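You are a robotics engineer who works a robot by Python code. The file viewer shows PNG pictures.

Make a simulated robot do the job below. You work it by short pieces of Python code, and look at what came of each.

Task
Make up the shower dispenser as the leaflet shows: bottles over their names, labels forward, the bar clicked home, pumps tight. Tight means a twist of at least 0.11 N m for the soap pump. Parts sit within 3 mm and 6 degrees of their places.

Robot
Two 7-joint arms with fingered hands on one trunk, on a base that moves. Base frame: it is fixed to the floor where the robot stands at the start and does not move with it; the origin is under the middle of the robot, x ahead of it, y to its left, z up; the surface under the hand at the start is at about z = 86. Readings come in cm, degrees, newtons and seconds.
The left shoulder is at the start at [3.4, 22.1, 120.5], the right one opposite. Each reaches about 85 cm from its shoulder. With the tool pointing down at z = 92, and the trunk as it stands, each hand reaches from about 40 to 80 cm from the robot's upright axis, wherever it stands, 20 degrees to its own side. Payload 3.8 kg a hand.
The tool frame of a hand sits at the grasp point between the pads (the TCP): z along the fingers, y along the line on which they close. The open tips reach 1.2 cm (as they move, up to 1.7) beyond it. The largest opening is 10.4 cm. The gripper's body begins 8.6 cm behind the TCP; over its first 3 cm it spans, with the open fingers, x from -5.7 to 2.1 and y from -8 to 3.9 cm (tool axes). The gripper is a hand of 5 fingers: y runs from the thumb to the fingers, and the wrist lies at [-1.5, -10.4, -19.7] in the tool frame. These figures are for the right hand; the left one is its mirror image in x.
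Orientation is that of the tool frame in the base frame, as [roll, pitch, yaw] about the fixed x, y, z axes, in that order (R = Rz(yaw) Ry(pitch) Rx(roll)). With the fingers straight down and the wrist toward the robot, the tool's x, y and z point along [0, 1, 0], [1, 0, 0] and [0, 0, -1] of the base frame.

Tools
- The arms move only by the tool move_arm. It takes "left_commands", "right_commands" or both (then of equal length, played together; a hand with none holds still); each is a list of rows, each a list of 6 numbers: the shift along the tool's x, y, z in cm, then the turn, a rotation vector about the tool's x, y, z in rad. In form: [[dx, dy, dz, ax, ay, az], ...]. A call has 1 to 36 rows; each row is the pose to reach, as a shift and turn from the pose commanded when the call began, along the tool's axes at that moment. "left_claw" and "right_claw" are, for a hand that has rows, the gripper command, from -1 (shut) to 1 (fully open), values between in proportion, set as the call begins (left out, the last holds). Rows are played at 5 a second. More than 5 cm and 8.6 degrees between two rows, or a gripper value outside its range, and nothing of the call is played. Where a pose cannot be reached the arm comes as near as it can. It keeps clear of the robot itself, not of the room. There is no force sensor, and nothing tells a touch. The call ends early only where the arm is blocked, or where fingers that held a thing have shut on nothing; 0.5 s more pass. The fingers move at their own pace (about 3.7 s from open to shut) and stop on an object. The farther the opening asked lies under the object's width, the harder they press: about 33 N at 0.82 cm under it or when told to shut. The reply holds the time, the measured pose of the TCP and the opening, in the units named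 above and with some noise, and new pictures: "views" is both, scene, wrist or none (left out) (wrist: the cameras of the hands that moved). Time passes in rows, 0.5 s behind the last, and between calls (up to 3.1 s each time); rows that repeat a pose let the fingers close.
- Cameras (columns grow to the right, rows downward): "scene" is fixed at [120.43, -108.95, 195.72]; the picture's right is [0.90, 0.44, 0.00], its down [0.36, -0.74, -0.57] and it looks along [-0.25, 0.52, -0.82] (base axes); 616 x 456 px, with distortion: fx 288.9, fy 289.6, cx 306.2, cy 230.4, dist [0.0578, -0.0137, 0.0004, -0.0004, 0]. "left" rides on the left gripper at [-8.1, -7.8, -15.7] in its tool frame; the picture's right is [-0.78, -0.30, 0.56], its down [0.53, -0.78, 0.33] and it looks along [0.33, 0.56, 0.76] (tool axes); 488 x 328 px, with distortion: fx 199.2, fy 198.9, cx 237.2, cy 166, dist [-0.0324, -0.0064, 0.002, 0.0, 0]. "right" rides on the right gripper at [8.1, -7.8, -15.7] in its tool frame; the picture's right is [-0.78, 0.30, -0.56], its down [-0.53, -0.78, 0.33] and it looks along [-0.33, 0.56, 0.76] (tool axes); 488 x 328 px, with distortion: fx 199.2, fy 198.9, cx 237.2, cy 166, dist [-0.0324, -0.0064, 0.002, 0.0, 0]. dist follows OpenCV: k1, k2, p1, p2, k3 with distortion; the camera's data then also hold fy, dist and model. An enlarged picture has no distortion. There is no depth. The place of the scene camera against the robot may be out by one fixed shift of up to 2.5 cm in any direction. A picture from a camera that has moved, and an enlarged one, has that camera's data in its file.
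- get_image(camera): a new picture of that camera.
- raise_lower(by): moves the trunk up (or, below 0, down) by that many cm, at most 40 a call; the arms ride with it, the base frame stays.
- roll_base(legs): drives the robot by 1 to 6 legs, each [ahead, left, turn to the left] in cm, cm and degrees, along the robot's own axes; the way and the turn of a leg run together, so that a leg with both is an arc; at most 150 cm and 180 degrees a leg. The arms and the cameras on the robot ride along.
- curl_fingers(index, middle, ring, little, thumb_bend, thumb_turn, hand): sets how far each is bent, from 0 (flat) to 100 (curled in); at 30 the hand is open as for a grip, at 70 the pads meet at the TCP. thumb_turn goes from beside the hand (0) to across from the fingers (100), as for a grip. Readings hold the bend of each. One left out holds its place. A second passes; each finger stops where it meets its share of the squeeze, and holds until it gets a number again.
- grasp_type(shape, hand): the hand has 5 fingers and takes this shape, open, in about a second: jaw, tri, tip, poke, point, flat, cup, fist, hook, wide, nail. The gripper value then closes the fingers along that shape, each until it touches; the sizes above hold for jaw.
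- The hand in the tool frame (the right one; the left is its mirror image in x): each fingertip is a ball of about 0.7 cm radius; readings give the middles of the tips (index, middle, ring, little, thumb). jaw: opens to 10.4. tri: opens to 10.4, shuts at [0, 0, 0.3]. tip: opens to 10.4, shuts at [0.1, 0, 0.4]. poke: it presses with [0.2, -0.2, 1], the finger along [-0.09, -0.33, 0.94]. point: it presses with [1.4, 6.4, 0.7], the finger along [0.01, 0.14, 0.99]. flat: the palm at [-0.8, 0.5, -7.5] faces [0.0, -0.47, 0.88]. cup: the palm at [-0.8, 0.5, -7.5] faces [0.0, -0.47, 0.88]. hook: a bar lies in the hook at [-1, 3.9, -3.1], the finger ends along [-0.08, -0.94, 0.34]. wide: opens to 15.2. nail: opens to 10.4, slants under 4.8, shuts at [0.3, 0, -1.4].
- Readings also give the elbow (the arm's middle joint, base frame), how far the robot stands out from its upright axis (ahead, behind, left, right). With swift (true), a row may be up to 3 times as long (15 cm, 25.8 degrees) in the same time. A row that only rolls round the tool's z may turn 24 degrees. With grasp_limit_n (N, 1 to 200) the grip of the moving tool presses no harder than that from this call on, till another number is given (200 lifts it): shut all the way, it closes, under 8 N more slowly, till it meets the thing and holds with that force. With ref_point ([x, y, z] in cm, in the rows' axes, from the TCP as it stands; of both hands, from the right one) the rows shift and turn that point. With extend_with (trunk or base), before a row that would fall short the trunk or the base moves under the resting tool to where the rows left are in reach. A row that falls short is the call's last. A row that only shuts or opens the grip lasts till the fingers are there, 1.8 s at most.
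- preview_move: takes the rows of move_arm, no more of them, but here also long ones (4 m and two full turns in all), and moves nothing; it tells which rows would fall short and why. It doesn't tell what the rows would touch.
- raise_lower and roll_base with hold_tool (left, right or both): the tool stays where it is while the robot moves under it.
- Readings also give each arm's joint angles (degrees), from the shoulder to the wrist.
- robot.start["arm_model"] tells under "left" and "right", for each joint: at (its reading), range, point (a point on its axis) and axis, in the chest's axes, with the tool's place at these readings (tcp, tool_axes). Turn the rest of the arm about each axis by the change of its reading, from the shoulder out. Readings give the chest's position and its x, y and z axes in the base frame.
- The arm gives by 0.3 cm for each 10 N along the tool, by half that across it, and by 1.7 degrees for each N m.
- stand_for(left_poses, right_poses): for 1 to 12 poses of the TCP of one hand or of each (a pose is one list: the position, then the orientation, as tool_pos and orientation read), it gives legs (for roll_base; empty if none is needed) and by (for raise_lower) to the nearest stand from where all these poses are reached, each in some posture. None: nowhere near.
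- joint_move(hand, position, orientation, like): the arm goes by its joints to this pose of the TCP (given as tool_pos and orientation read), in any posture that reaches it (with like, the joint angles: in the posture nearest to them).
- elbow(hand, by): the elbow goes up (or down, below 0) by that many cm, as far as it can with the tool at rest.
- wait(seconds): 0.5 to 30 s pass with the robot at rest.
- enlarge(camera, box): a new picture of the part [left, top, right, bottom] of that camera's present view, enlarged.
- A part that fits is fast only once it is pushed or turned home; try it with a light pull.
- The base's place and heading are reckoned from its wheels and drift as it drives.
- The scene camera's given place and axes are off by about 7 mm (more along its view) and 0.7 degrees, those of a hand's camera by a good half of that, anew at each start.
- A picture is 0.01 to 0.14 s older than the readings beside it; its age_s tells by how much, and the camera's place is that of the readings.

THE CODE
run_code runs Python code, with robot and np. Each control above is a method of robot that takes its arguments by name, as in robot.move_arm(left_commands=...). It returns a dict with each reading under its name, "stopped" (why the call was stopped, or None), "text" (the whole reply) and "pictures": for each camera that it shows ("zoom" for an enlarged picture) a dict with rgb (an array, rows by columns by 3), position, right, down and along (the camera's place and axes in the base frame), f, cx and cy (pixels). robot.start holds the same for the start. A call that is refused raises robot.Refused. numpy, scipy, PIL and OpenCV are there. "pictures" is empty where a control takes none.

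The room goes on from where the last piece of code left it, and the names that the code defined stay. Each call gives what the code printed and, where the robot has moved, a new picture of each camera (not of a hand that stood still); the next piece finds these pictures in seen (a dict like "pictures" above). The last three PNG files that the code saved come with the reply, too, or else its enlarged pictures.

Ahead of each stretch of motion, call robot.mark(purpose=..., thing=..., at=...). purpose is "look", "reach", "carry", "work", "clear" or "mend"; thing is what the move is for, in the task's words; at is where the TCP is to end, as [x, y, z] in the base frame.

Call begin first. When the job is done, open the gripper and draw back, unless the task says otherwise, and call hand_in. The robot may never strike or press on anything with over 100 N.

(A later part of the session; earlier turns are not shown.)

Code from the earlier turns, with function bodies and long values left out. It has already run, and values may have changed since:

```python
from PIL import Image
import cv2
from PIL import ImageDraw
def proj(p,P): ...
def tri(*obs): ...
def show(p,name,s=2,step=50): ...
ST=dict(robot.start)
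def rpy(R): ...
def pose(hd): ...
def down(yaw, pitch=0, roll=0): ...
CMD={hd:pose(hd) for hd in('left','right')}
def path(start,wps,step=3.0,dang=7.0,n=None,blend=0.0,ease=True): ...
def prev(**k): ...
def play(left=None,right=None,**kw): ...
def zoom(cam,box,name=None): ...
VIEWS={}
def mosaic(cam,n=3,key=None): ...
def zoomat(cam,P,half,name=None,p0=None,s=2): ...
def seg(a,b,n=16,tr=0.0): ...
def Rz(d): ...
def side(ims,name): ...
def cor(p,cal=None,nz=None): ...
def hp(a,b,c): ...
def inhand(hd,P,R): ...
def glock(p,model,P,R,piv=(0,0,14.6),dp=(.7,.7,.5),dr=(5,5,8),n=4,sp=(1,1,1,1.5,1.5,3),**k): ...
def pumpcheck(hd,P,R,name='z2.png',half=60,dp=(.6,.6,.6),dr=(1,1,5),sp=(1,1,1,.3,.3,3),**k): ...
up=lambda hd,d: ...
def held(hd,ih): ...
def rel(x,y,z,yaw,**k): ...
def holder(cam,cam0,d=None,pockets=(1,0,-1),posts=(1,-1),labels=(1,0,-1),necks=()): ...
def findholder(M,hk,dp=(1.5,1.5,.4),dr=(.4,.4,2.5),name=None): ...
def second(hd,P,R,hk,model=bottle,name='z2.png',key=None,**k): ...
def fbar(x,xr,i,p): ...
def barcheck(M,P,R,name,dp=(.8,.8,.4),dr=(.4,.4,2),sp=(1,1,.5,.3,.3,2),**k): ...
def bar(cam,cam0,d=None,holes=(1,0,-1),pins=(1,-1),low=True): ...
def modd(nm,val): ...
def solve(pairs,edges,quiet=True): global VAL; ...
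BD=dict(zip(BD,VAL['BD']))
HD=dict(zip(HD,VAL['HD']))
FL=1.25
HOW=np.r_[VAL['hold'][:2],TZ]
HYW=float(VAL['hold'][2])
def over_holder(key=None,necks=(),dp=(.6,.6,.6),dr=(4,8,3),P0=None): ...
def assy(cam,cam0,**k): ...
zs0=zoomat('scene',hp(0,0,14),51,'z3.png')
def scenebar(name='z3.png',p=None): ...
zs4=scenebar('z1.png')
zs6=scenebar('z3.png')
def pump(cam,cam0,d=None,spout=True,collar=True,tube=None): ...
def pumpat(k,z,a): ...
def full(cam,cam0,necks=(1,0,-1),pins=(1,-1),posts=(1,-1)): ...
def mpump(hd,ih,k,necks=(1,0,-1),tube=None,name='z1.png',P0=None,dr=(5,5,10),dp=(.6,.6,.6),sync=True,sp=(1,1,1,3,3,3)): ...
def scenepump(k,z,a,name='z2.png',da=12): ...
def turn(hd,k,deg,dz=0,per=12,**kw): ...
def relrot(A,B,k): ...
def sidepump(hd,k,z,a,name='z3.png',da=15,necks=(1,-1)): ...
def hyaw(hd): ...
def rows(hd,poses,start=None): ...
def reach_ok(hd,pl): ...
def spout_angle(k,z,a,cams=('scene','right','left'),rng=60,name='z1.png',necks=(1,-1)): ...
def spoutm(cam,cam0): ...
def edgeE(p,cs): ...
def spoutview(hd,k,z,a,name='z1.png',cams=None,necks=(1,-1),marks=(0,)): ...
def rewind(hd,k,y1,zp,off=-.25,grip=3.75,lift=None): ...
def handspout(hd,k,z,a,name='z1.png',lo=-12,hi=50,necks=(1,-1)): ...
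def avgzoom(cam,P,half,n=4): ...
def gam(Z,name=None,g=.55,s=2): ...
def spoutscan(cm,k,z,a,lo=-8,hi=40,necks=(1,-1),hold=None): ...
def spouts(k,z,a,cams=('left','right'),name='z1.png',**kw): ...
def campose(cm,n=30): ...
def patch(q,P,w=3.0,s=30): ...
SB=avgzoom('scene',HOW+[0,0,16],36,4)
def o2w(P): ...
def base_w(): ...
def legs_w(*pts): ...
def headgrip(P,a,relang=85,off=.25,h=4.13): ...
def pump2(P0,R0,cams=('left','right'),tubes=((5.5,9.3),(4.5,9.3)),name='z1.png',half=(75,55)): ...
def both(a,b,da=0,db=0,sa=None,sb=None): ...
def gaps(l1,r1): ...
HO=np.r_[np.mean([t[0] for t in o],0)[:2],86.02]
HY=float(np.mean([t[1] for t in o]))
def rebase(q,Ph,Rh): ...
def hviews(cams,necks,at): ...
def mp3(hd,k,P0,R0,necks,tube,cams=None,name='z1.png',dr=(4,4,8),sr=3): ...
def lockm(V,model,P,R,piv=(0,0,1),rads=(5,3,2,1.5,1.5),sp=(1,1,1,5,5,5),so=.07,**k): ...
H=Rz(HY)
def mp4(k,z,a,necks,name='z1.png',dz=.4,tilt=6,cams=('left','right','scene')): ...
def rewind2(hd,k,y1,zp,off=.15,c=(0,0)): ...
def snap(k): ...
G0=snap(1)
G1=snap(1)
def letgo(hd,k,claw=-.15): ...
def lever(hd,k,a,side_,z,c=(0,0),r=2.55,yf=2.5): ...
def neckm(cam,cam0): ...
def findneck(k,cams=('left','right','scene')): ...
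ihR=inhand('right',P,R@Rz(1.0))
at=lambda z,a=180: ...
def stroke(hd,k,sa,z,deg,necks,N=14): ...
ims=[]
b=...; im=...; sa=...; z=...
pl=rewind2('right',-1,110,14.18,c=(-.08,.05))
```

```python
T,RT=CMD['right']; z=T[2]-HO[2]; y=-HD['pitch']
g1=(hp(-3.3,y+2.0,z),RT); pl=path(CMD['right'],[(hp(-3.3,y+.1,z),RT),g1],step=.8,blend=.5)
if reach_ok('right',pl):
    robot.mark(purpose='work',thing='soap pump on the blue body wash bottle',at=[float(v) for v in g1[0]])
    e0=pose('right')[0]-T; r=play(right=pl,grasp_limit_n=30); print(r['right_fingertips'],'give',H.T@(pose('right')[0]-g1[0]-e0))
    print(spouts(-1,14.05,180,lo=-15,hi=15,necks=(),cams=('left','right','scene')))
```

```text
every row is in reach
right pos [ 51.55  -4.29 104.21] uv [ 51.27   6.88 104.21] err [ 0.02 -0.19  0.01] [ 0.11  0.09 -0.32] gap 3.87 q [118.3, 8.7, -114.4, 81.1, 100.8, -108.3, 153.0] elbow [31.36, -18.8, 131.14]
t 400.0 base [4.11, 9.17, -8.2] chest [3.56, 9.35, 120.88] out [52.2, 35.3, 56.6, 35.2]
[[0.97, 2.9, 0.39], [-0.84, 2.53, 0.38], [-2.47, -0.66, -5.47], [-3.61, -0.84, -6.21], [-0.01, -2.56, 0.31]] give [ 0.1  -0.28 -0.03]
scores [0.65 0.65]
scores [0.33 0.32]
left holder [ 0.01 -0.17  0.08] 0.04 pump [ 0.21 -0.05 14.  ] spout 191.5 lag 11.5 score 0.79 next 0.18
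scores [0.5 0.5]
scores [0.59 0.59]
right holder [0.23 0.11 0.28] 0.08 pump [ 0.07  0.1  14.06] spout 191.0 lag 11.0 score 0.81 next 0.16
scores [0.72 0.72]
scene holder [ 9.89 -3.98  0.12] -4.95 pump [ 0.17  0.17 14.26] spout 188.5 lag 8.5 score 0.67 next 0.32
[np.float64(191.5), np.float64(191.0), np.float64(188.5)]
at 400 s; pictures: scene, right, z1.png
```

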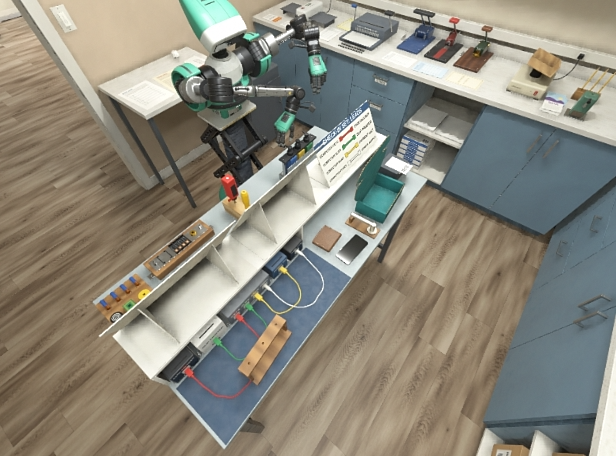

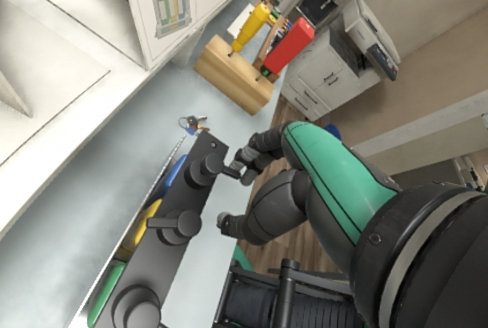

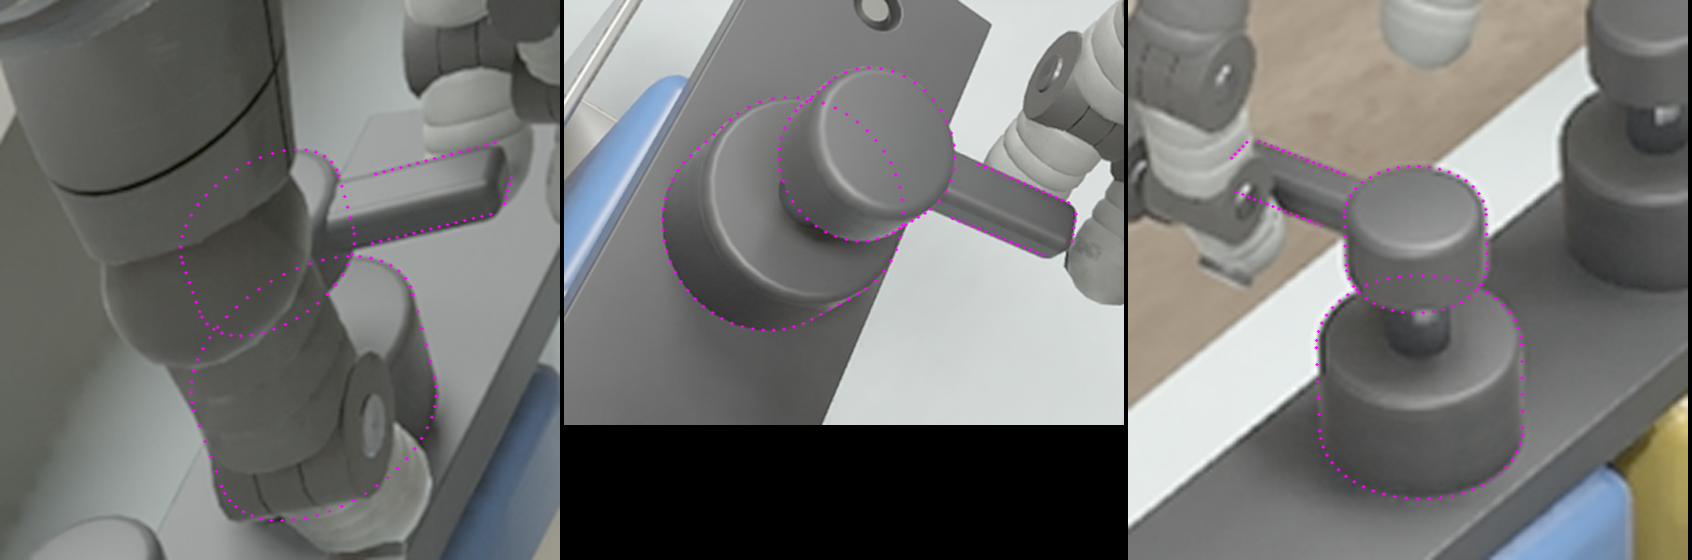

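```python
T,RT=CMD['right']; parkR=rel(42,-20,116,-20)
s1=(T+H@[0,-.6,0],RT); pl=[s1]+path(s1,[(T+H@[0,-1.3,.6],RT),(T+H@[-.5,-1.4,5],RT),parkR],step=2.6,blend=1.2)
if reach_ok('right',pl):
    robot.mark(purpose='clear',thing='shower dispenser',at=[float(v) for v in parkR[0]])
    r=play(right=pl,right_claw=0.3)
    zoomat('left',hp(0,0,9),100,'z1.png'); zoomat('right',hp(0,0,9),110,'z2.png'); gam(avgzoom('scene',HOW+[0,0,14],32,5),'z3.png',g=.7)
```

```text
every row is in reach
right pos [ 42.76 -16.62 116.22] uv [ 45.33  -7.05 116.22] err [-0.07 -0.    0.22] [-0.09  0.05  0.1 ] gap 6.61 q [146.3, 60.5, -114.7, 128.8, 85.1, -88.0, 83.6] elbow [12.51, -38.38, 133.0]
t 403.8 base [4.11, 9.18, -8.2] chest [3.56, 9.39, 120.92] out [49.1, 35.3, 56.7, 53.2]
at 404 s; pictures: scene, right, z1.png, z2.png, z3.png
```

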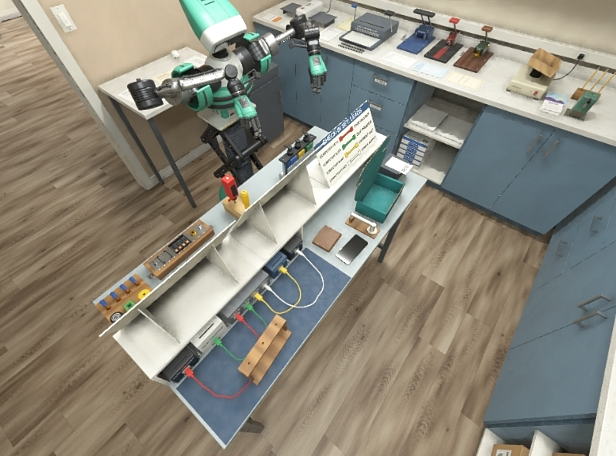

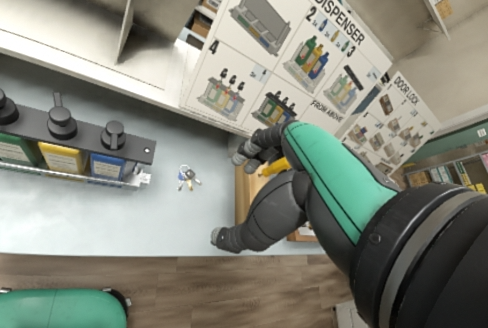

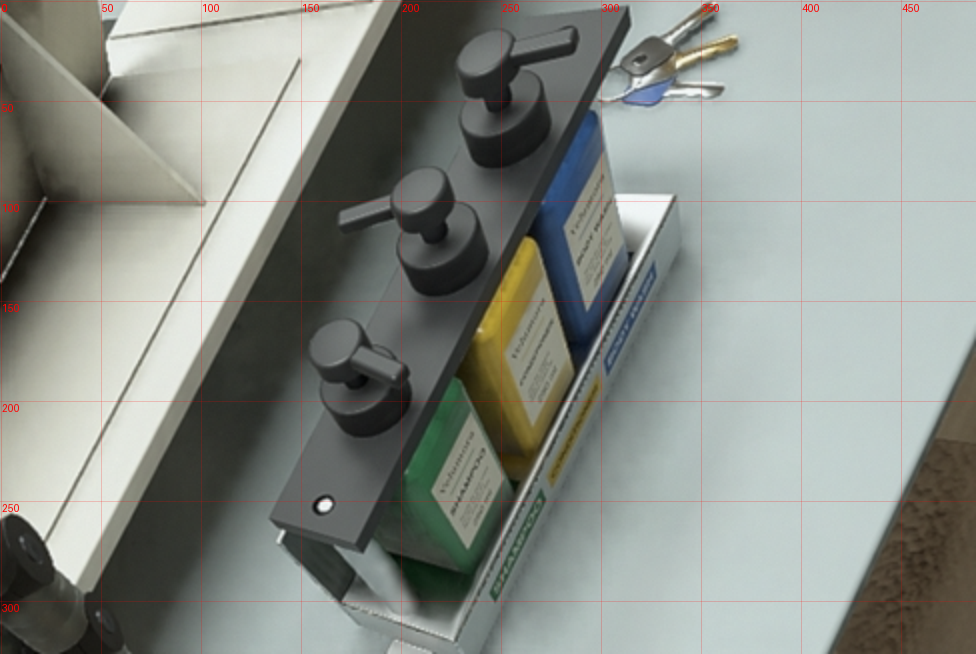

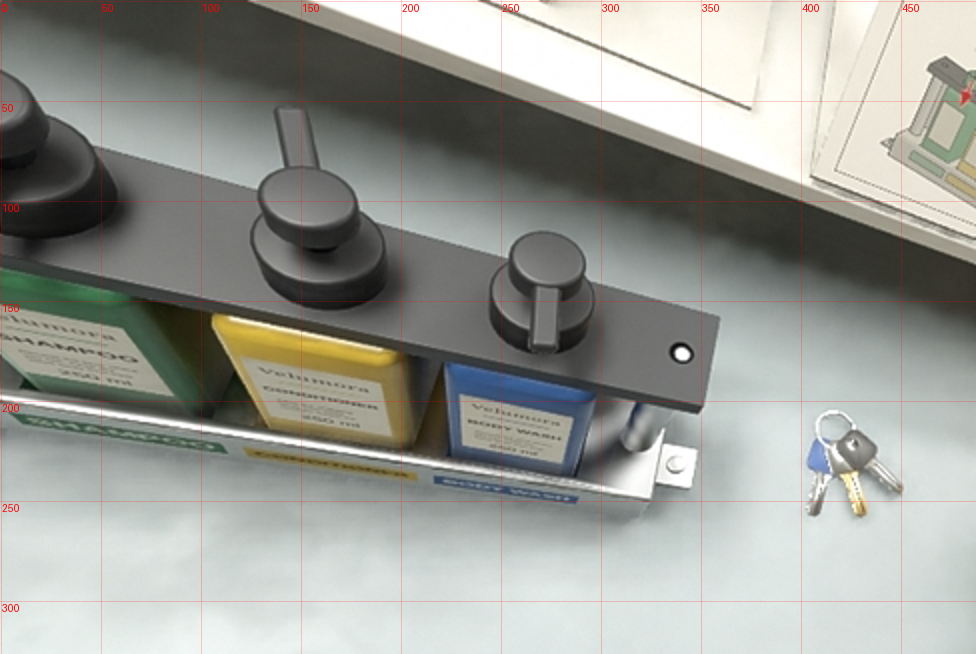

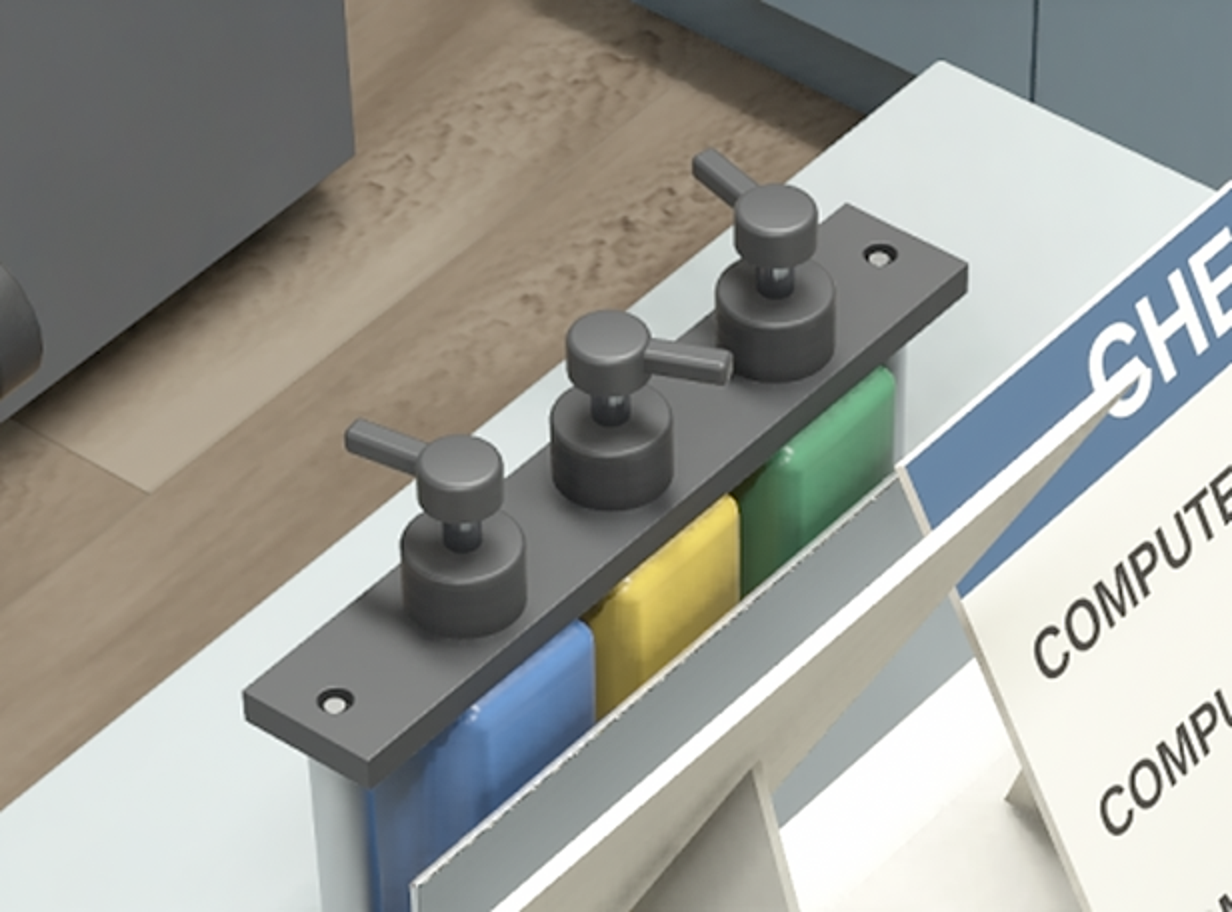

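```python
try: scenebar()
except Exception as e: print(e)
VW=hviews(('left','right','scene'),(),(0,0,15))
def lab(cam,cam0):
    w=BD['w']; q=[[-w,-BD['lw'],BD['l0']],[-w,BD['lw'],BD['l0']],[-w,BD['lw'],BD['l1']],[-w,-BD['lw'],BD['l1']]]; return [seg(q[i],q[(i+1)%4],20,.08) for i in range(4)]
for k,a in((1,165),(0,23),(-1,191)):
    o=hp(0,k*HD['pitch'],0); o0=[];o1=[];ys=[]; cs=[]
    for q in VW:
        if k==1 and q['cam']=='right': continue
        P,R=glock(q,pump,*pumpat(k,14.1,HY+a),piv=(0,0,0),dp=(.3,.3,.1),dr=(1,1,4),sp=(.3,.3,.1,1,1,3),n=2); o0.append((q,proj(q,P+R@[0,0,.5])[0])); o1.append((q,proj(q,P+R@[0,0,4])[0])); ys.append(round(rpy(H.T@R)[2]%360,1))
    X0,_=tri(*o0); X1,_=tri(*o1); print('PUMP',k,H.T@(X0-o)-[0,0,.5],'lean',np.degrees(H.T@(X1-X0)/3.5)[:2],ys)
    for q in VW[:2]:
        P,R=glock(q,lab,o+[0,0,FL-.15],H,piv=(0,0,1),dp=(.15,.15,.05),dr=(1,1,2),sp=(.2,.2,.05,1,1,3),n=2); print('  BOTTLE',q['cam'],H.T@(P-o),rpy(H.T@R))
p=zoom('right',[170,0,410,160]); show(p,'z1.png',2); p=zoom('right',[190,55,320,140]); show(p,'z2.png',2)
SE=mosaic('scene',3); A0=VIEWS['S0']; print(A0['rgb'].shape,SE['rgb'].shape)
side([cv2.resize(t['rgb'],SE['rgb'].shape[1::-1])[400:1450,330:1420] for t in(A0,SE)],'z3.png')
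```

```text
fit: n 320 inl 0.95 med 0.23
scene bar [ 0.01  0.01 13.41 -0.11  0.93  0.02] ends z L,R [13.39 13.43]
scores [0.69 0.69]
left holder off [ 0.09 -0.09  0.16]
scores [0.54 0.54]
right holder off [-0.06 -0.02  0.06]
scores [0.77]
scene holder off [ 9.83 -3.76 -0.01]
scores [0.72 0.71]
scores [0.82 0.81]
PUMP 1 [ 0.1   0.13 14.15] lean [-0.22  0.55] [np.float64(165.2), np.float64(165.2)]
scores [0.76 0.76]
  BOTTLE left [ 0.12 -0.28  1.14] [-0.77 -0.23 -3.33]
scores [0.67 0.67]
  BOTTLE right [0.12 0.14 1.07] [-0.01  0.07  0.23]
scores [0.83 0.83]
scores [0.76 0.76]
scores [0.8 0.8]
PUMP 0 [-0.05 -0.12 14.13] lean [-0.36 -0.13] [np.float64(22.7), np.float64(24.5), np.float64(23.7)]
scores [0.9 0.9]
  BOTTLE left [-0.04 -0.31  1.17] [-0.4  -0.25 -1.85]
scores [1.   0.99]
  BOTTLE right [-0.05 -0.07  1.12] [ 0.27 -0.02  0.13]
scores [0.77 0.77]
scores [0.77 0.76]
scores [0.8 0.8]
PUMP -1 [ 0.09  0.14 14.15] lean [0.13 0.76] [np.float64(189.4), np.float64(188.9), np.float64(189.2)]
scores [0.91 0.9 ]
  BOTTLE left [ 0.03 -0.18  1.14] [-0.73  0.23 -2.67]
scores [0.99 0.98]
  BOTTLE right [ 0.01 -0.01  1.13] [-0.56  0.32 -1.33]
(2508, 3388, 3) (1504, 2032, 3)
at 404 s; pictures: z1.png, z2.png
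```

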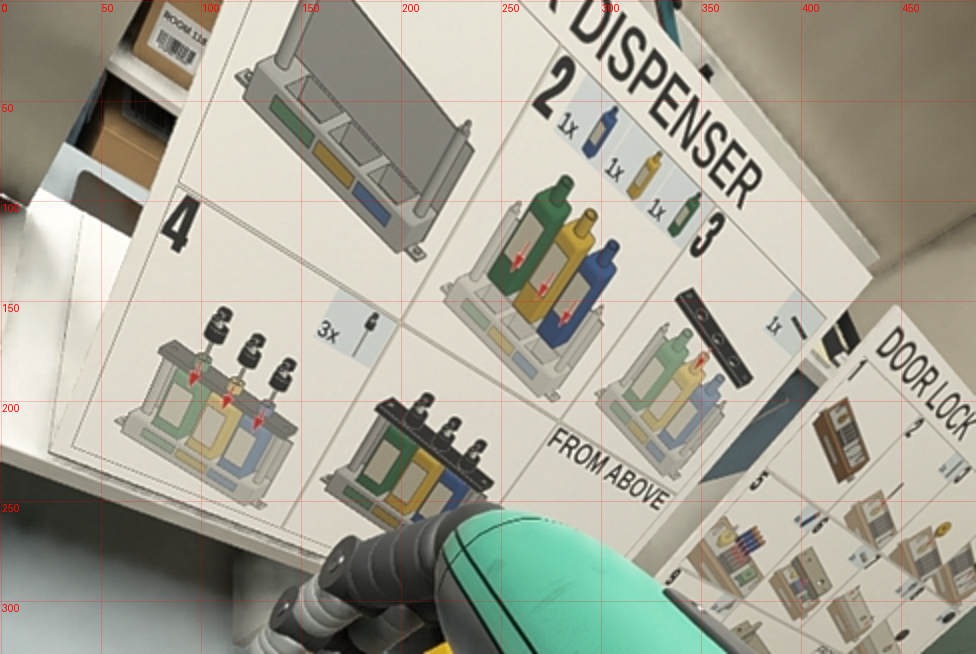

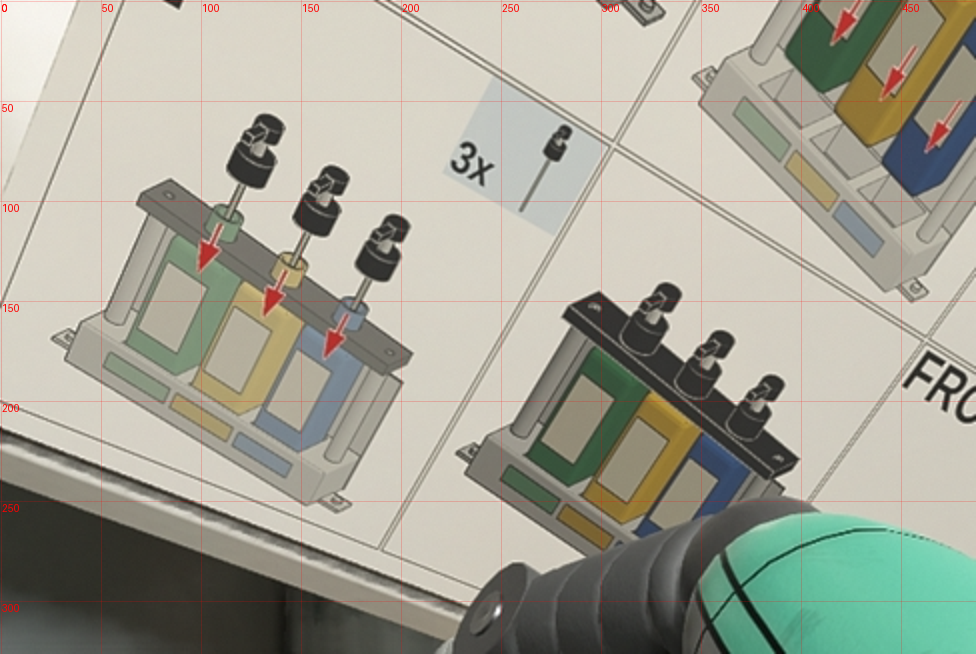

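```python
cur=[zoomat('scene',HOW+[0,0,14],51) for _ in range(3)]
L=[(n_,globals()[n_]) for n_ in ['zs0','zs1','zs2','zs3','zs4','zs5','zs6']]+[('SB',SB),('G0',G0['s']),('G1',G1['s'])]+[('now%d'%i,c_) for i,c_ in enumerate(cur)]
for n_,v in L:
    print(n_,end=' '); scenebar(p=v)
def pat(v,P,w,s=60): return patch(v,P,w,s)
rowsI=[]
for s_ in(1,-1):
    pin=HOW+Rz(HYW)@[0.6,s_*11.2,13.9]
    rowsI.append(np.hstack([(255*(pat(v,pin,2.2,50)/255.)**.7).astype(np.uint8) for n_,v in L if n_ in('zs0','zs1','zs4','zs6','SB','G0','now0')]))
Image.fromarray(np.vstack(rowsI)).save('z1.png')
```

```text
zs0 fit: n 327 inl 0.92 med 0.07
scene bar [ 0.    0.   13.4  -0.18  0.09  0.01] ends z L,R [13.37 13.44]
zs1 fit: n 314 inl 0.92 med 0.12
scene bar [ 0.    0.   13.37 -0.9   0.23  0.02] ends z L,R [13.2  13.55]
zs2 fit: n 320 inl 0.9 med 0.19
scene bar [ 0.01  0.01 13.4  -0.34  0.58 -0.02] ends z L,R [13.34 13.47]
zs3 fit: n 316 inl 0.91 med 0.09
scene bar [ 0.    0.   13.27 -0.18  0.49 -0.03] ends z L,R [13.24 13.31]
zs4 fit: n 319 inl 0.9 med 0.1
scene bar [ 0.    0.   13.27 -0.24  0.41 -0.04] ends z L,R [13.22 13.32]
zs5 fit: n 319 inl 0.88 med 0.14
scene bar [ 0.    0.   13.28 -0.23  0.57 -0.03] ends z L,R [13.23 13.32]
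zs6 fit: n 317 inl 0.88 med 0.13
scene bar [ 0.    0.   13.27 -0.27  0.56 -0.03] ends z L,R [13.22 13.32]
SB fit: n 325 inl 0.91 med 0.13
scene bar [-0.01 -0.   13.4  -0.12  0.01  0.01] ends z L,R [13.37 13.42]
G0 fit: n 304 inl 0.9 med 0.1
scene bar [ 0.1   0.   13.4  -0.1   0.39  0.  ] ends z L,R [13.38 13.42]
G1 fit: n 313 inl 0.88 med 0.26
scene bar [ 0.02  0.02 13.4  -0.27  0.36  0.06] ends z L,R [13.35 13.45]
now0 fit: n 320 inl 0.95 med 0.22
scene bar [ 0.01  0.01 13.41 -0.1   0.94  0.02] ends z L,R [13.39 13.43]
now1 fit: n 321 inl 0.96 med 0.24
scene bar [ 0.01  0.01 13.41 -0.11  0.94  0.02] ends z L,R [13.39 13.43]
now2 fit: n 320 inl 0.95 med 0.23
scene bar [ 0.01  0.01 13.41 -0.1   0.92  0.02] ends z L,R [13.39 13.43]
at 404 s; pictures: z1.png
```

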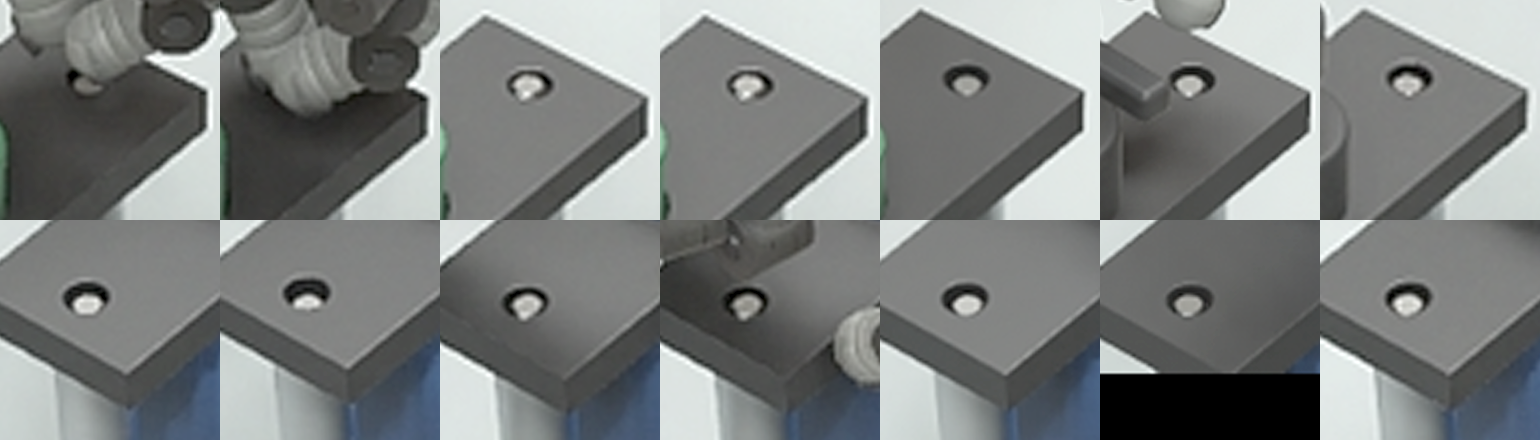

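```python
ref=zs4; qr=cor(ref)
def warp_to(v,ref):
    s=ref['f']/v['f']; M=np.array([[s,0,ref['cx']-s*v['cx']],[0,s,ref['cy']-s*v['cy']]]); return cv2.warpAffine(cv2.cvtColor(v['rgb'],cv2.COLOR_RGB2GRAY).astype(np.float32),M,ref['rgb'].shape[1::-1],flags=cv2.INTER_CUBIC)
print([(n_,np.round(v['position'],2).tolist(),np.round(v['along'],4).tolist(),round(v['f'],1),round(v['cx'],2),round(v['cy'],2)) for n_,v in L if n_ in('zs0','zs4','now0')])
gr=np.mean([warp_to(v,ref) for v in(zs4,)],0); gn=np.mean([warp_to(v,ref) for v in cur],0); g0_=warp_to(zs0,ref); g6=warp_to(zs6,ref)
def shift(a,b,c,w):
    x,y=int(c[0]),int(c[1]); A=np.sqrt(a[y-w:y+w+1,x-w:x+w+1].clip(1)); B=np.sqrt(b[y-w-4:y+w+5,x-w-4:x+w+5].clip(1)); M=np.array([[1,0,4],[0,1,4]],np.float32)
    try: cc,M=cv2.findTransformECC(A,B,M,cv2.MOTION_TRANSLATION,(3,100,1e-6),None,3); return np.r_[M[:,2]-4,cc]
    except Exception: return np.full(3,np.nan)
W_=lambda x,y,z:proj(qr,HOW+Rz(HYW)@[x,y,z])[0]
pts=[('barL back corner',W_(2.3,12.7,13.8),9),('barL front corner',W_(-2.3,12.7,14.3),7),('barR back corner',W_(2.3,-12.7,13.8),9),('barR front corner',W_(-2.3,-12.7,13.8),8),('holeL',W_(0,11.2,14.3),7),('holeR',W_(0,-11.2,14.3),7)]
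f=cv2.goodFeaturesToTrack(gn.astype(np.uint8),60,.03,25)[:,0]; I=Image.fromarray(cur[0]['rgb']).resize((1232,912),Image.BICUBIC); d=ImageDraw.Draw(I); st=[]
for c in f:
    if min(c)<18 or c[0]>596 or c[1]>436: continue
    s=shift(gr,gn,c,10)
    if s[2]>.985: d.text(tuple(2*c),'+%.2f,%.2f'%(s[0],s[1]),fill=(255,0,0)); st.append(np.r_[c,s[:2]])
print('all features median',np.median(np.array(st)[:,2:],0),len(st))
for nm,c,w in pts: print(nm,'now',shift(gr,gn,c,w),'unclicked',shift(gr,g0_,c,w),'zs6',shift(gr,g6,c,w))
print('px per cm up',W_(0,0,15)-W_(0,0,14)); I.save('z1.png')
```

```text
[('zs0', [120.49, -108.9, 195.72], [-0.2495, 0.5152, -0.8199], 1751.5, 393.4, 758.0), ('zs4', [120.49, -108.9, 195.72], [-0.2495, 0.5152, -0.8199], 1750.1, 357.3, 731.1), ('now0', [120.53, -108.86, 195.72], [-0.2495, 0.5152, -0.8199], 1750.1, 357.3, 731.1)]
all features median [-0.68  0.14] 32
barL back corner now [-0.69 -1.64  1.  ] unclicked [-0.32 -2.02  0.98] zs6 [ 0.02 -0.08  1.  ]
barL front corner now [-0.89 -1.39  0.99] unclicked [nan nan nan] zs6 [-0.26  0.08  1.  ]
barR back corner now [-0.28 -0.55  0.98] unclicked [ 0.78 -0.7   0.99] zs6 [ 0.05 -0.13  0.99]
barR front corner now [ 0.04 -0.58  0.99] unclicked [ 0.12 -0.8   0.99] zs6 [-0.01 -0.12  1.  ]
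holeL now [-0.69 -0.42  0.76] unclicked [nan nan nan] zs6 [-0.04  0.11  0.99]
holeR now [-0.35 -0.37  0.8 ] unclicked [ 0.14 -0.51  0.79] zs6 [-0.15 -0.06  0.97]
px per cm up [-0.28 -9.73]
at 404 s; pictures: z1.png
```

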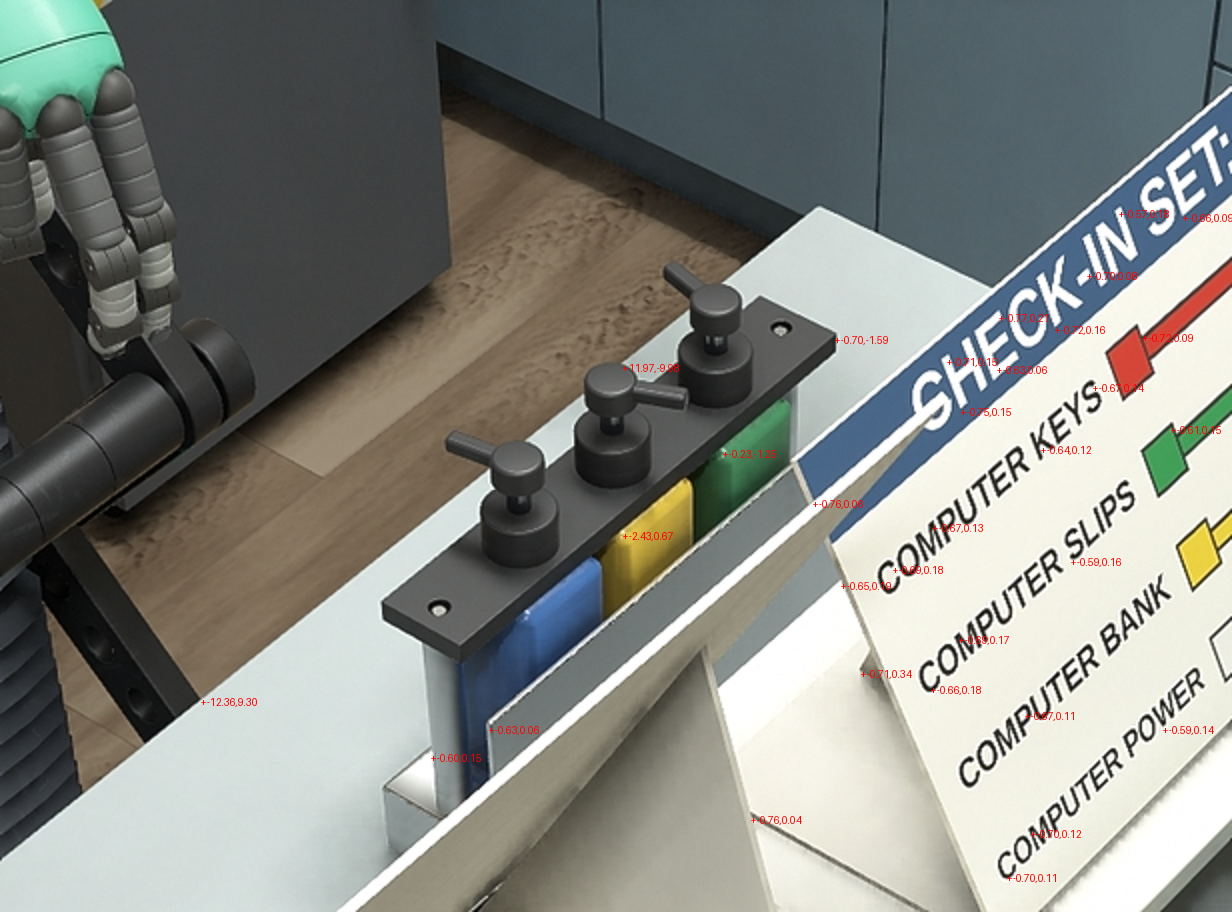

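```python
import linecache,re
ks=sorted([k for k in linecache.cache if re.fullmatch(r'code\d+',k)],key=lambda s:int(s[4:]))
RLp,RRp=down(HY-28),down(HY+28)
CMD['left']=(pose('left')[0]-np.array([.03,-.14,.15]),CMD['left'][1]); CMD['right']=(pose('right')[0]-np.array([-.05,0,.12]),CMD['right'][1])
l1=path(CMD['left'],[(hp(0,11.4,22),RLp),(hp(0,11.3,16.1),RLp)],n=15,blend=2); r1=path(CMD['right'],[(hp(0,-11.4,22),RRp),(hp(0,-11.3,16.1),RRp)],n=15,blend=2); gaps(l1,r1)
if prev(left=l1+[(hp(0,11.3,14.4),RLp)],right=r1+[(hp(0,-11.3,14.4),RRp)])['text'].startswith('every'):
    robot.mark(purpose='mend',thing='bar',at=[float(v) for v in hp(0,-11.3,15.2)])
    r=play(left=l1,right=r1,left_claw=-1,right_claw=-1,grasp_limit_n=20); print(r['left_fingertips'],r['right_fingertips'])
    zb0=scenebar('z3.png'); side([zoomat(hd,hp(0,s_*10,14.5),50)['rgb'] for hd,s_ in(('left',1),('right',-1))],'z1.png')
```

```text
15 min TCP dist 22.600000000000005 cam dist 15.624687347627406 wrist dist 35.01385128452331
every row is in reach
left fingertips at the last pose, as now bent (base frame): [[58.4, 8.7, 100.1], [59.4, 10.0, 100.1], [57.7, 13.2, 106.0], [58.3, 14.2, 106.7], [54.7, 12.3, 100.2]]
right fingertips at the last pose, as now bent (base frame): [[57.5, -9.1, 99.9], [58.1, -10.8, 99.9], [54.2, -14.0, 105.8], [54.5, -15.0, 106.5], [50.1, -12.8, 100.0]]
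left pos [ 56.77  10.86 102.27] uv [ 53.11  22.8  102.27] err [-0.1  -0.16  0.15] [-0.19  0.26 -0.32] gap 0.01 q [120.4, 45.2, -117.5, 109.6, 79.4, -46.0, 43.3] elbow [33.68, 46.68, 129.12]
right pos [ 54.1  -11.36 102.05] uv [ 55.28   0.52 102.05] err [ 0.21  0.02 -0.07] [-0.15 -0.16 -0.32] gap 0.0 q [121.1, 52.1, -118.9, 110.1, 82.0, -45.2, 34.7] elbow [19.75, -36.92, 128.14]
t 407.2 base [4.11, 9.18, -8.2] chest [3.57, 9.39, 120.9] out [57.4, 35.3, 48.5, 51.2]
[[-0.93, 0.29, 0.34], [0.79, 0.34, 0.42], [2.49, -0.62, -6.06], [3.72, -0.66, -6.69], [0.02, -0.6, 0.29]] [[0.89, 0.36, 0.28], [-0.93, 0.12, 0.34], [-2.54, -0.75, -5.84], [-3.64, -0.75, -6.63], [-0.06, -0.43, 0.22]]
fit: n 306 inl 0.89 med 0.14
scene bar [ 0.    0.   13.42 -0.12  1.2   0.02] ends z L,R [13.39 13.44]
at 407 s; pictures: scene, right, left, z3.png, z1.png
```

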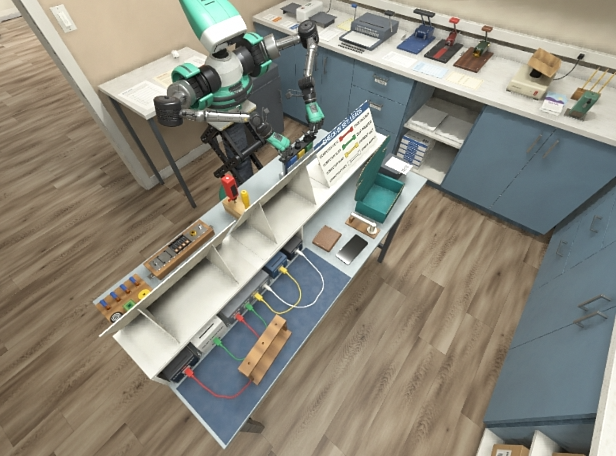

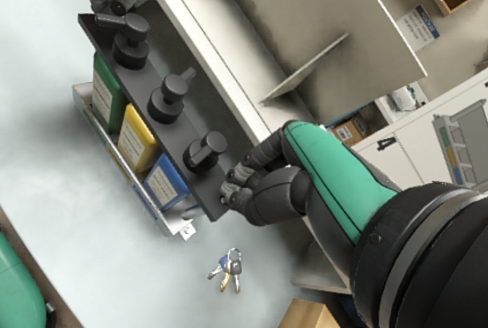

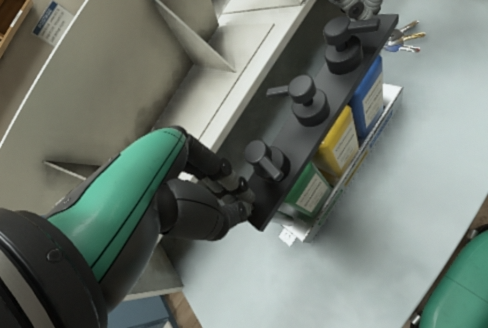

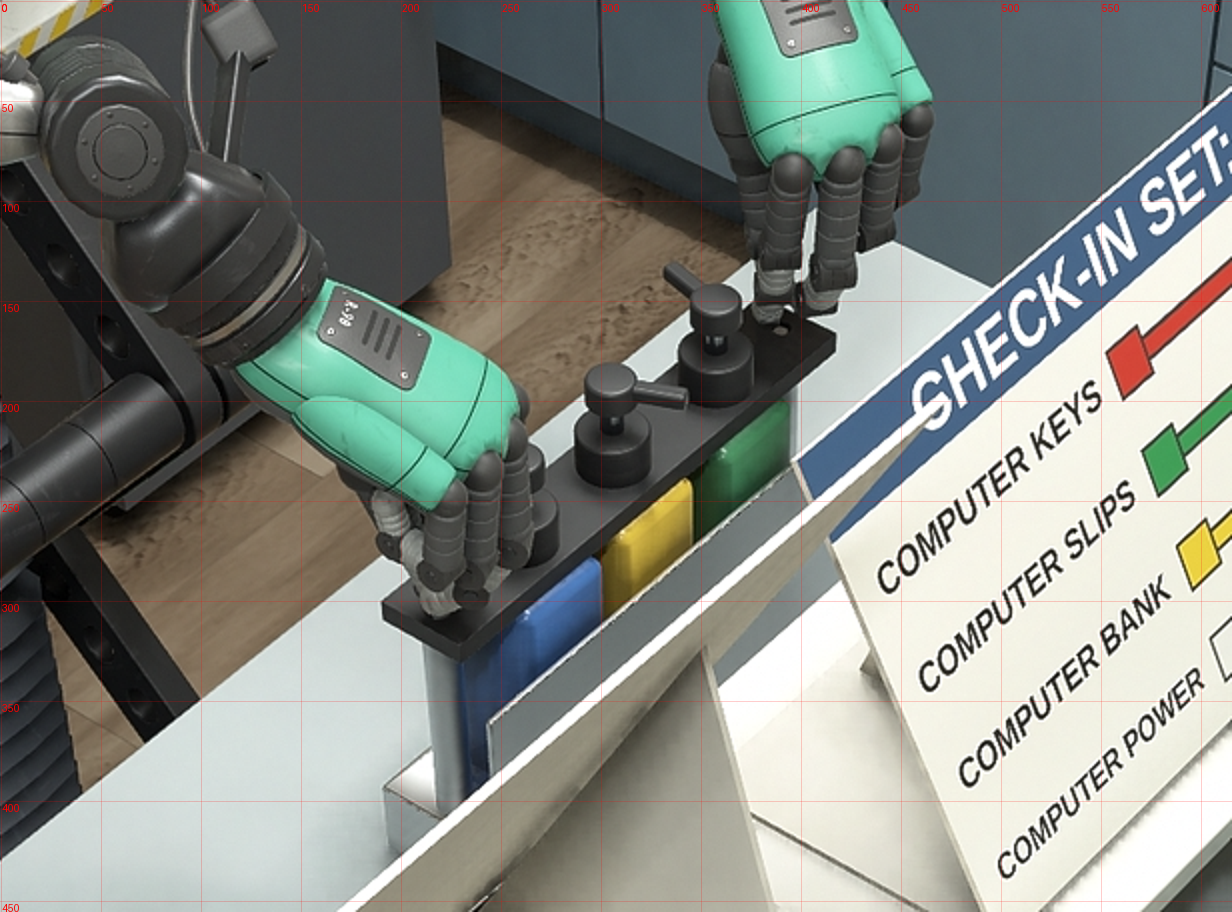

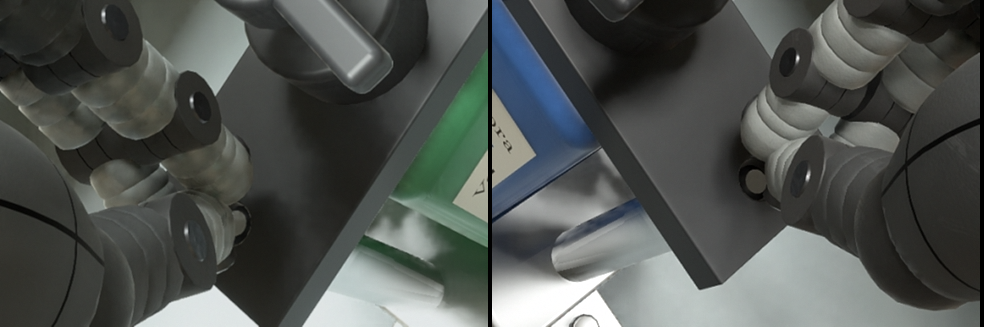

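```python
r=play(left=path(CMD['left'],[up('left',-1.8)],n=6),right=path(CMD['right'],[(CMD['right'][0]+H@[-.2,0,-1.62],RRp)],n=6)); print(r['left_fingertips'],r['right_fingertips'])
zb1=scenebar('z3.png')
heads=[('head%d'%k,W_(0,k*6.4,18.3),12) for k in(1,0,-1)]+[('plate',np.array([487,727])/2,9),('card',np.array([1130,360])/2,12)]
def barshift(v,ref_=None):
    g=warp_to(v,ref); b=gn if ref_ is None else ref_
    for nm,c,w in pts[:4]+heads: print('  ',nm,shift(b,g,c,w))
barshift(zb1)
```

```text
left pos [ 56.68  10.57 101.33] uv [ 53.09  22.49 101.33] err [-0.19 -0.45  1.01] [-0.7  -0.11 -0.42] gap 0.01 q [118.9, 45.1, -117.7, 109.7, 77.3, -44.7, 44.4] elbow [33.82, 46.27, 128.43]
right pos [ 53.97 -11.4  101.28] uv [ 55.16   0.46 101.28] err [ 0.27 -0.05  0.78] [ 0.25 -0.97 -0.32] gap 0.0 q [119.8, 52.4, -119.1, 110.6, 79.3, -43.8, 36.3] elbow [19.8, -37.11, 127.34]
t 408.9 base [4.11, 9.17, -8.2] chest [3.37, 9.26, 120.83] out [57.2, 35.3, 48.4, 51.4]
[[-0.65, 0.2, 0.27], [0.68, -0.08, 0.22], [2.47, -0.48, -6.49], [3.67, -0.56, -7.07], [-0.02, -0.45, 0.16]] [[1.1, 0.01, 0.27], [-1.02, 0.12, 0.21], [-2.49, -0.34, -6.49], [-3.67, -0.5, -7.0], [0.14, 0.0, 0.06]]
fit: n 305 inl 0.85 med 0.09
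scene bar [ 0.    0.   13.3  -0.09  1.02  0.  ] ends z L,R [13.29 13.32]
   barL back corner [-0.33  0.89  0.96]
   barL front corner [nan nan nan]
   barR back corner [0.11 1.49 1.  ]
   barR front corner [-0.46  1.31  1.  ]
   head1 [-0.93  0.96  0.99]
   head0 [-0.06  0.34  0.99]
   head-1 [2.38 0.59 0.38]
   plate [0.09 0.19 0.99]
   card [ 0.03 -0.01  0.99]
at 409 s; pictures: scene, right, left, z3.png
```

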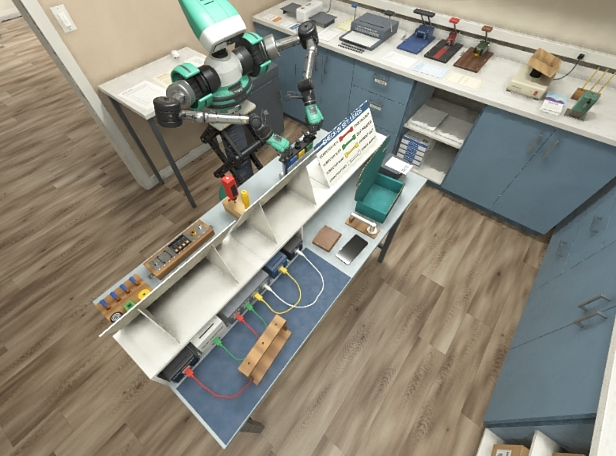

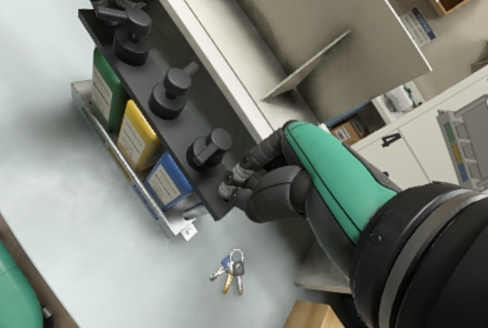

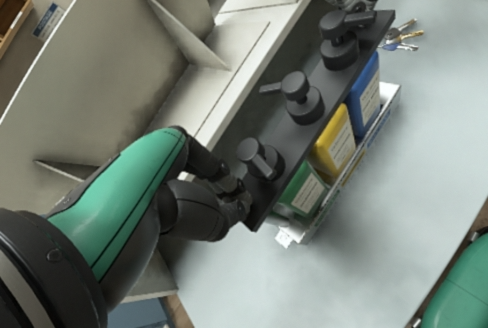

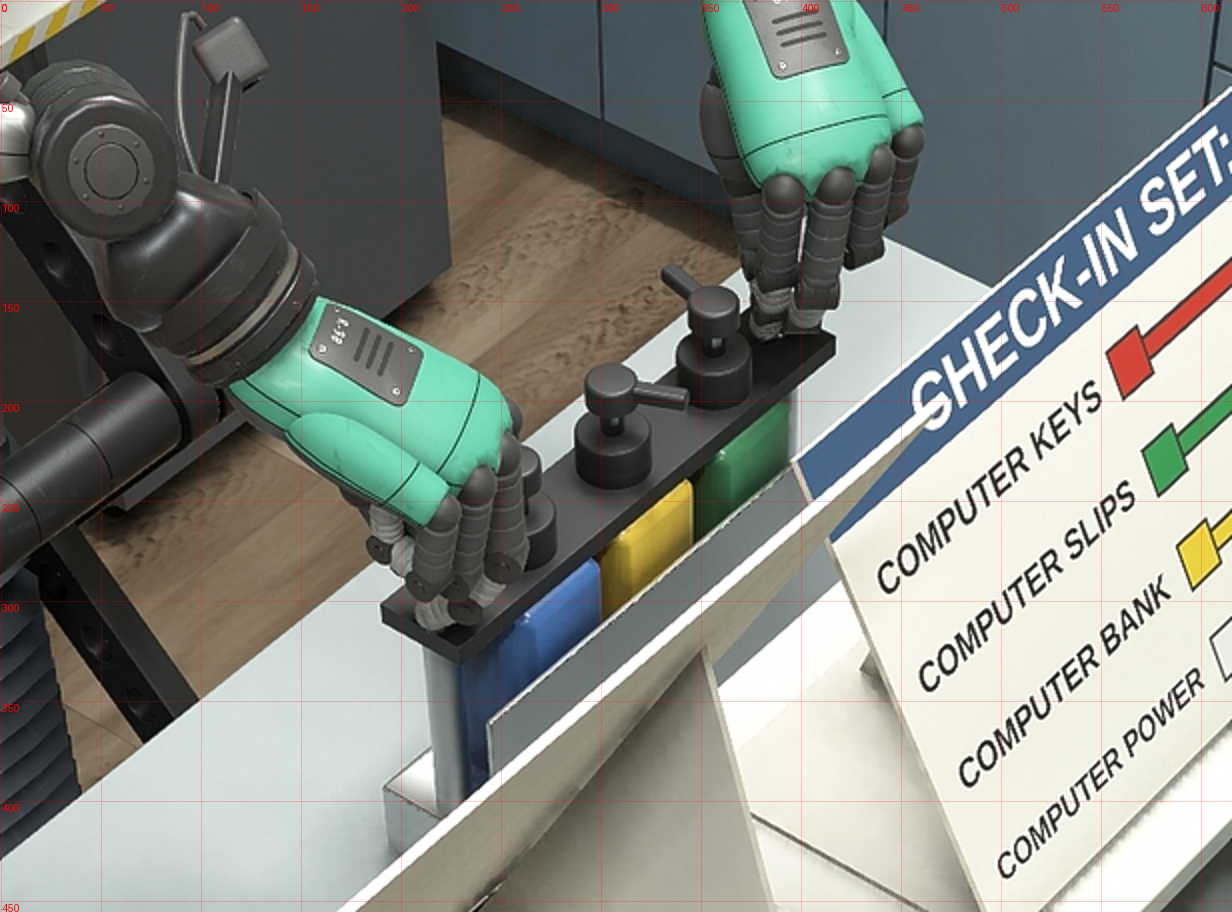

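```python
robot.mark(purpose='clear',thing='bar',at=[float(v) for v in rel(42,-23,116,20)[0]])
r=play(left=path(CMD['left'],[up('left',4.5)],n=4),right=path(CMD['right'],[up('right',4.5)],n=4))
zb2=scenebar('z3.png'); barshift(zb2)
rowsI=[]
for s_ in(1,-1):
    pin=HOW+Rz(HYW)@[0.6,s_*11.2,13.9]
    rowsI.append(np.hstack([(255*(pat(v,pin,2.2,70)/255.)**.7).astype(np.uint8) for v in(zs0,zs4,cur[0],zb2)]))
Image.fromarray(np.vstack(rowsI)).save('z1.png')
```

```text
left pos [ 56.75  10.91 105.12] uv [ 53.08  22.84 105.12] err [-0.12 -0.11  0.3 ] [-0.24  0.17 -0.12] gap 0.01 q [123.3, 45.3, -116.3, 109.2, 83.9, -48.3, 40.7] elbow [33.31, 46.33, 129.82]
right pos [ 53.77 -11.24 104.84] uv [ 54.93   0.57 104.84] err [ 0.07  0.11 -0.16] [-0.13  0.06 -0.22] gap 0.0 q [124.3, 52.3, -117.9, 110.3, 85.9, -47.9, 33.1] elbow [19.26, -36.81, 129.0]
t 410.9 base [4.11, 9.18, -8.2] chest [3.69, 9.33, 120.83] out [57.2, 35.3, 48.5, 51.2]
fit: n 307 inl 0.9 med 0.11
scene bar [ 0.    0.   13.28 -0.12  0.64  0.01] ends z L,R [13.26 13.31]
   barL back corner [-0.32  0.92  0.98]
   barL front corner [-0.36  1.37  1.  ]
   barR back corner [0.14 1.5  1.  ]
   barR front corner [-0.33  1.44  1.  ]
   head1 [-0.82  1.07  0.97]
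   head0 [-0.04  0.35  0.99]
   head-1 [-2.9   2.24  0.55]
   plate [0.   0.04 1.  ]
   card [ 0.01 -0.02  0.99]
at 411 s; pictures: scene, right, left, z3.png, z1.png
```

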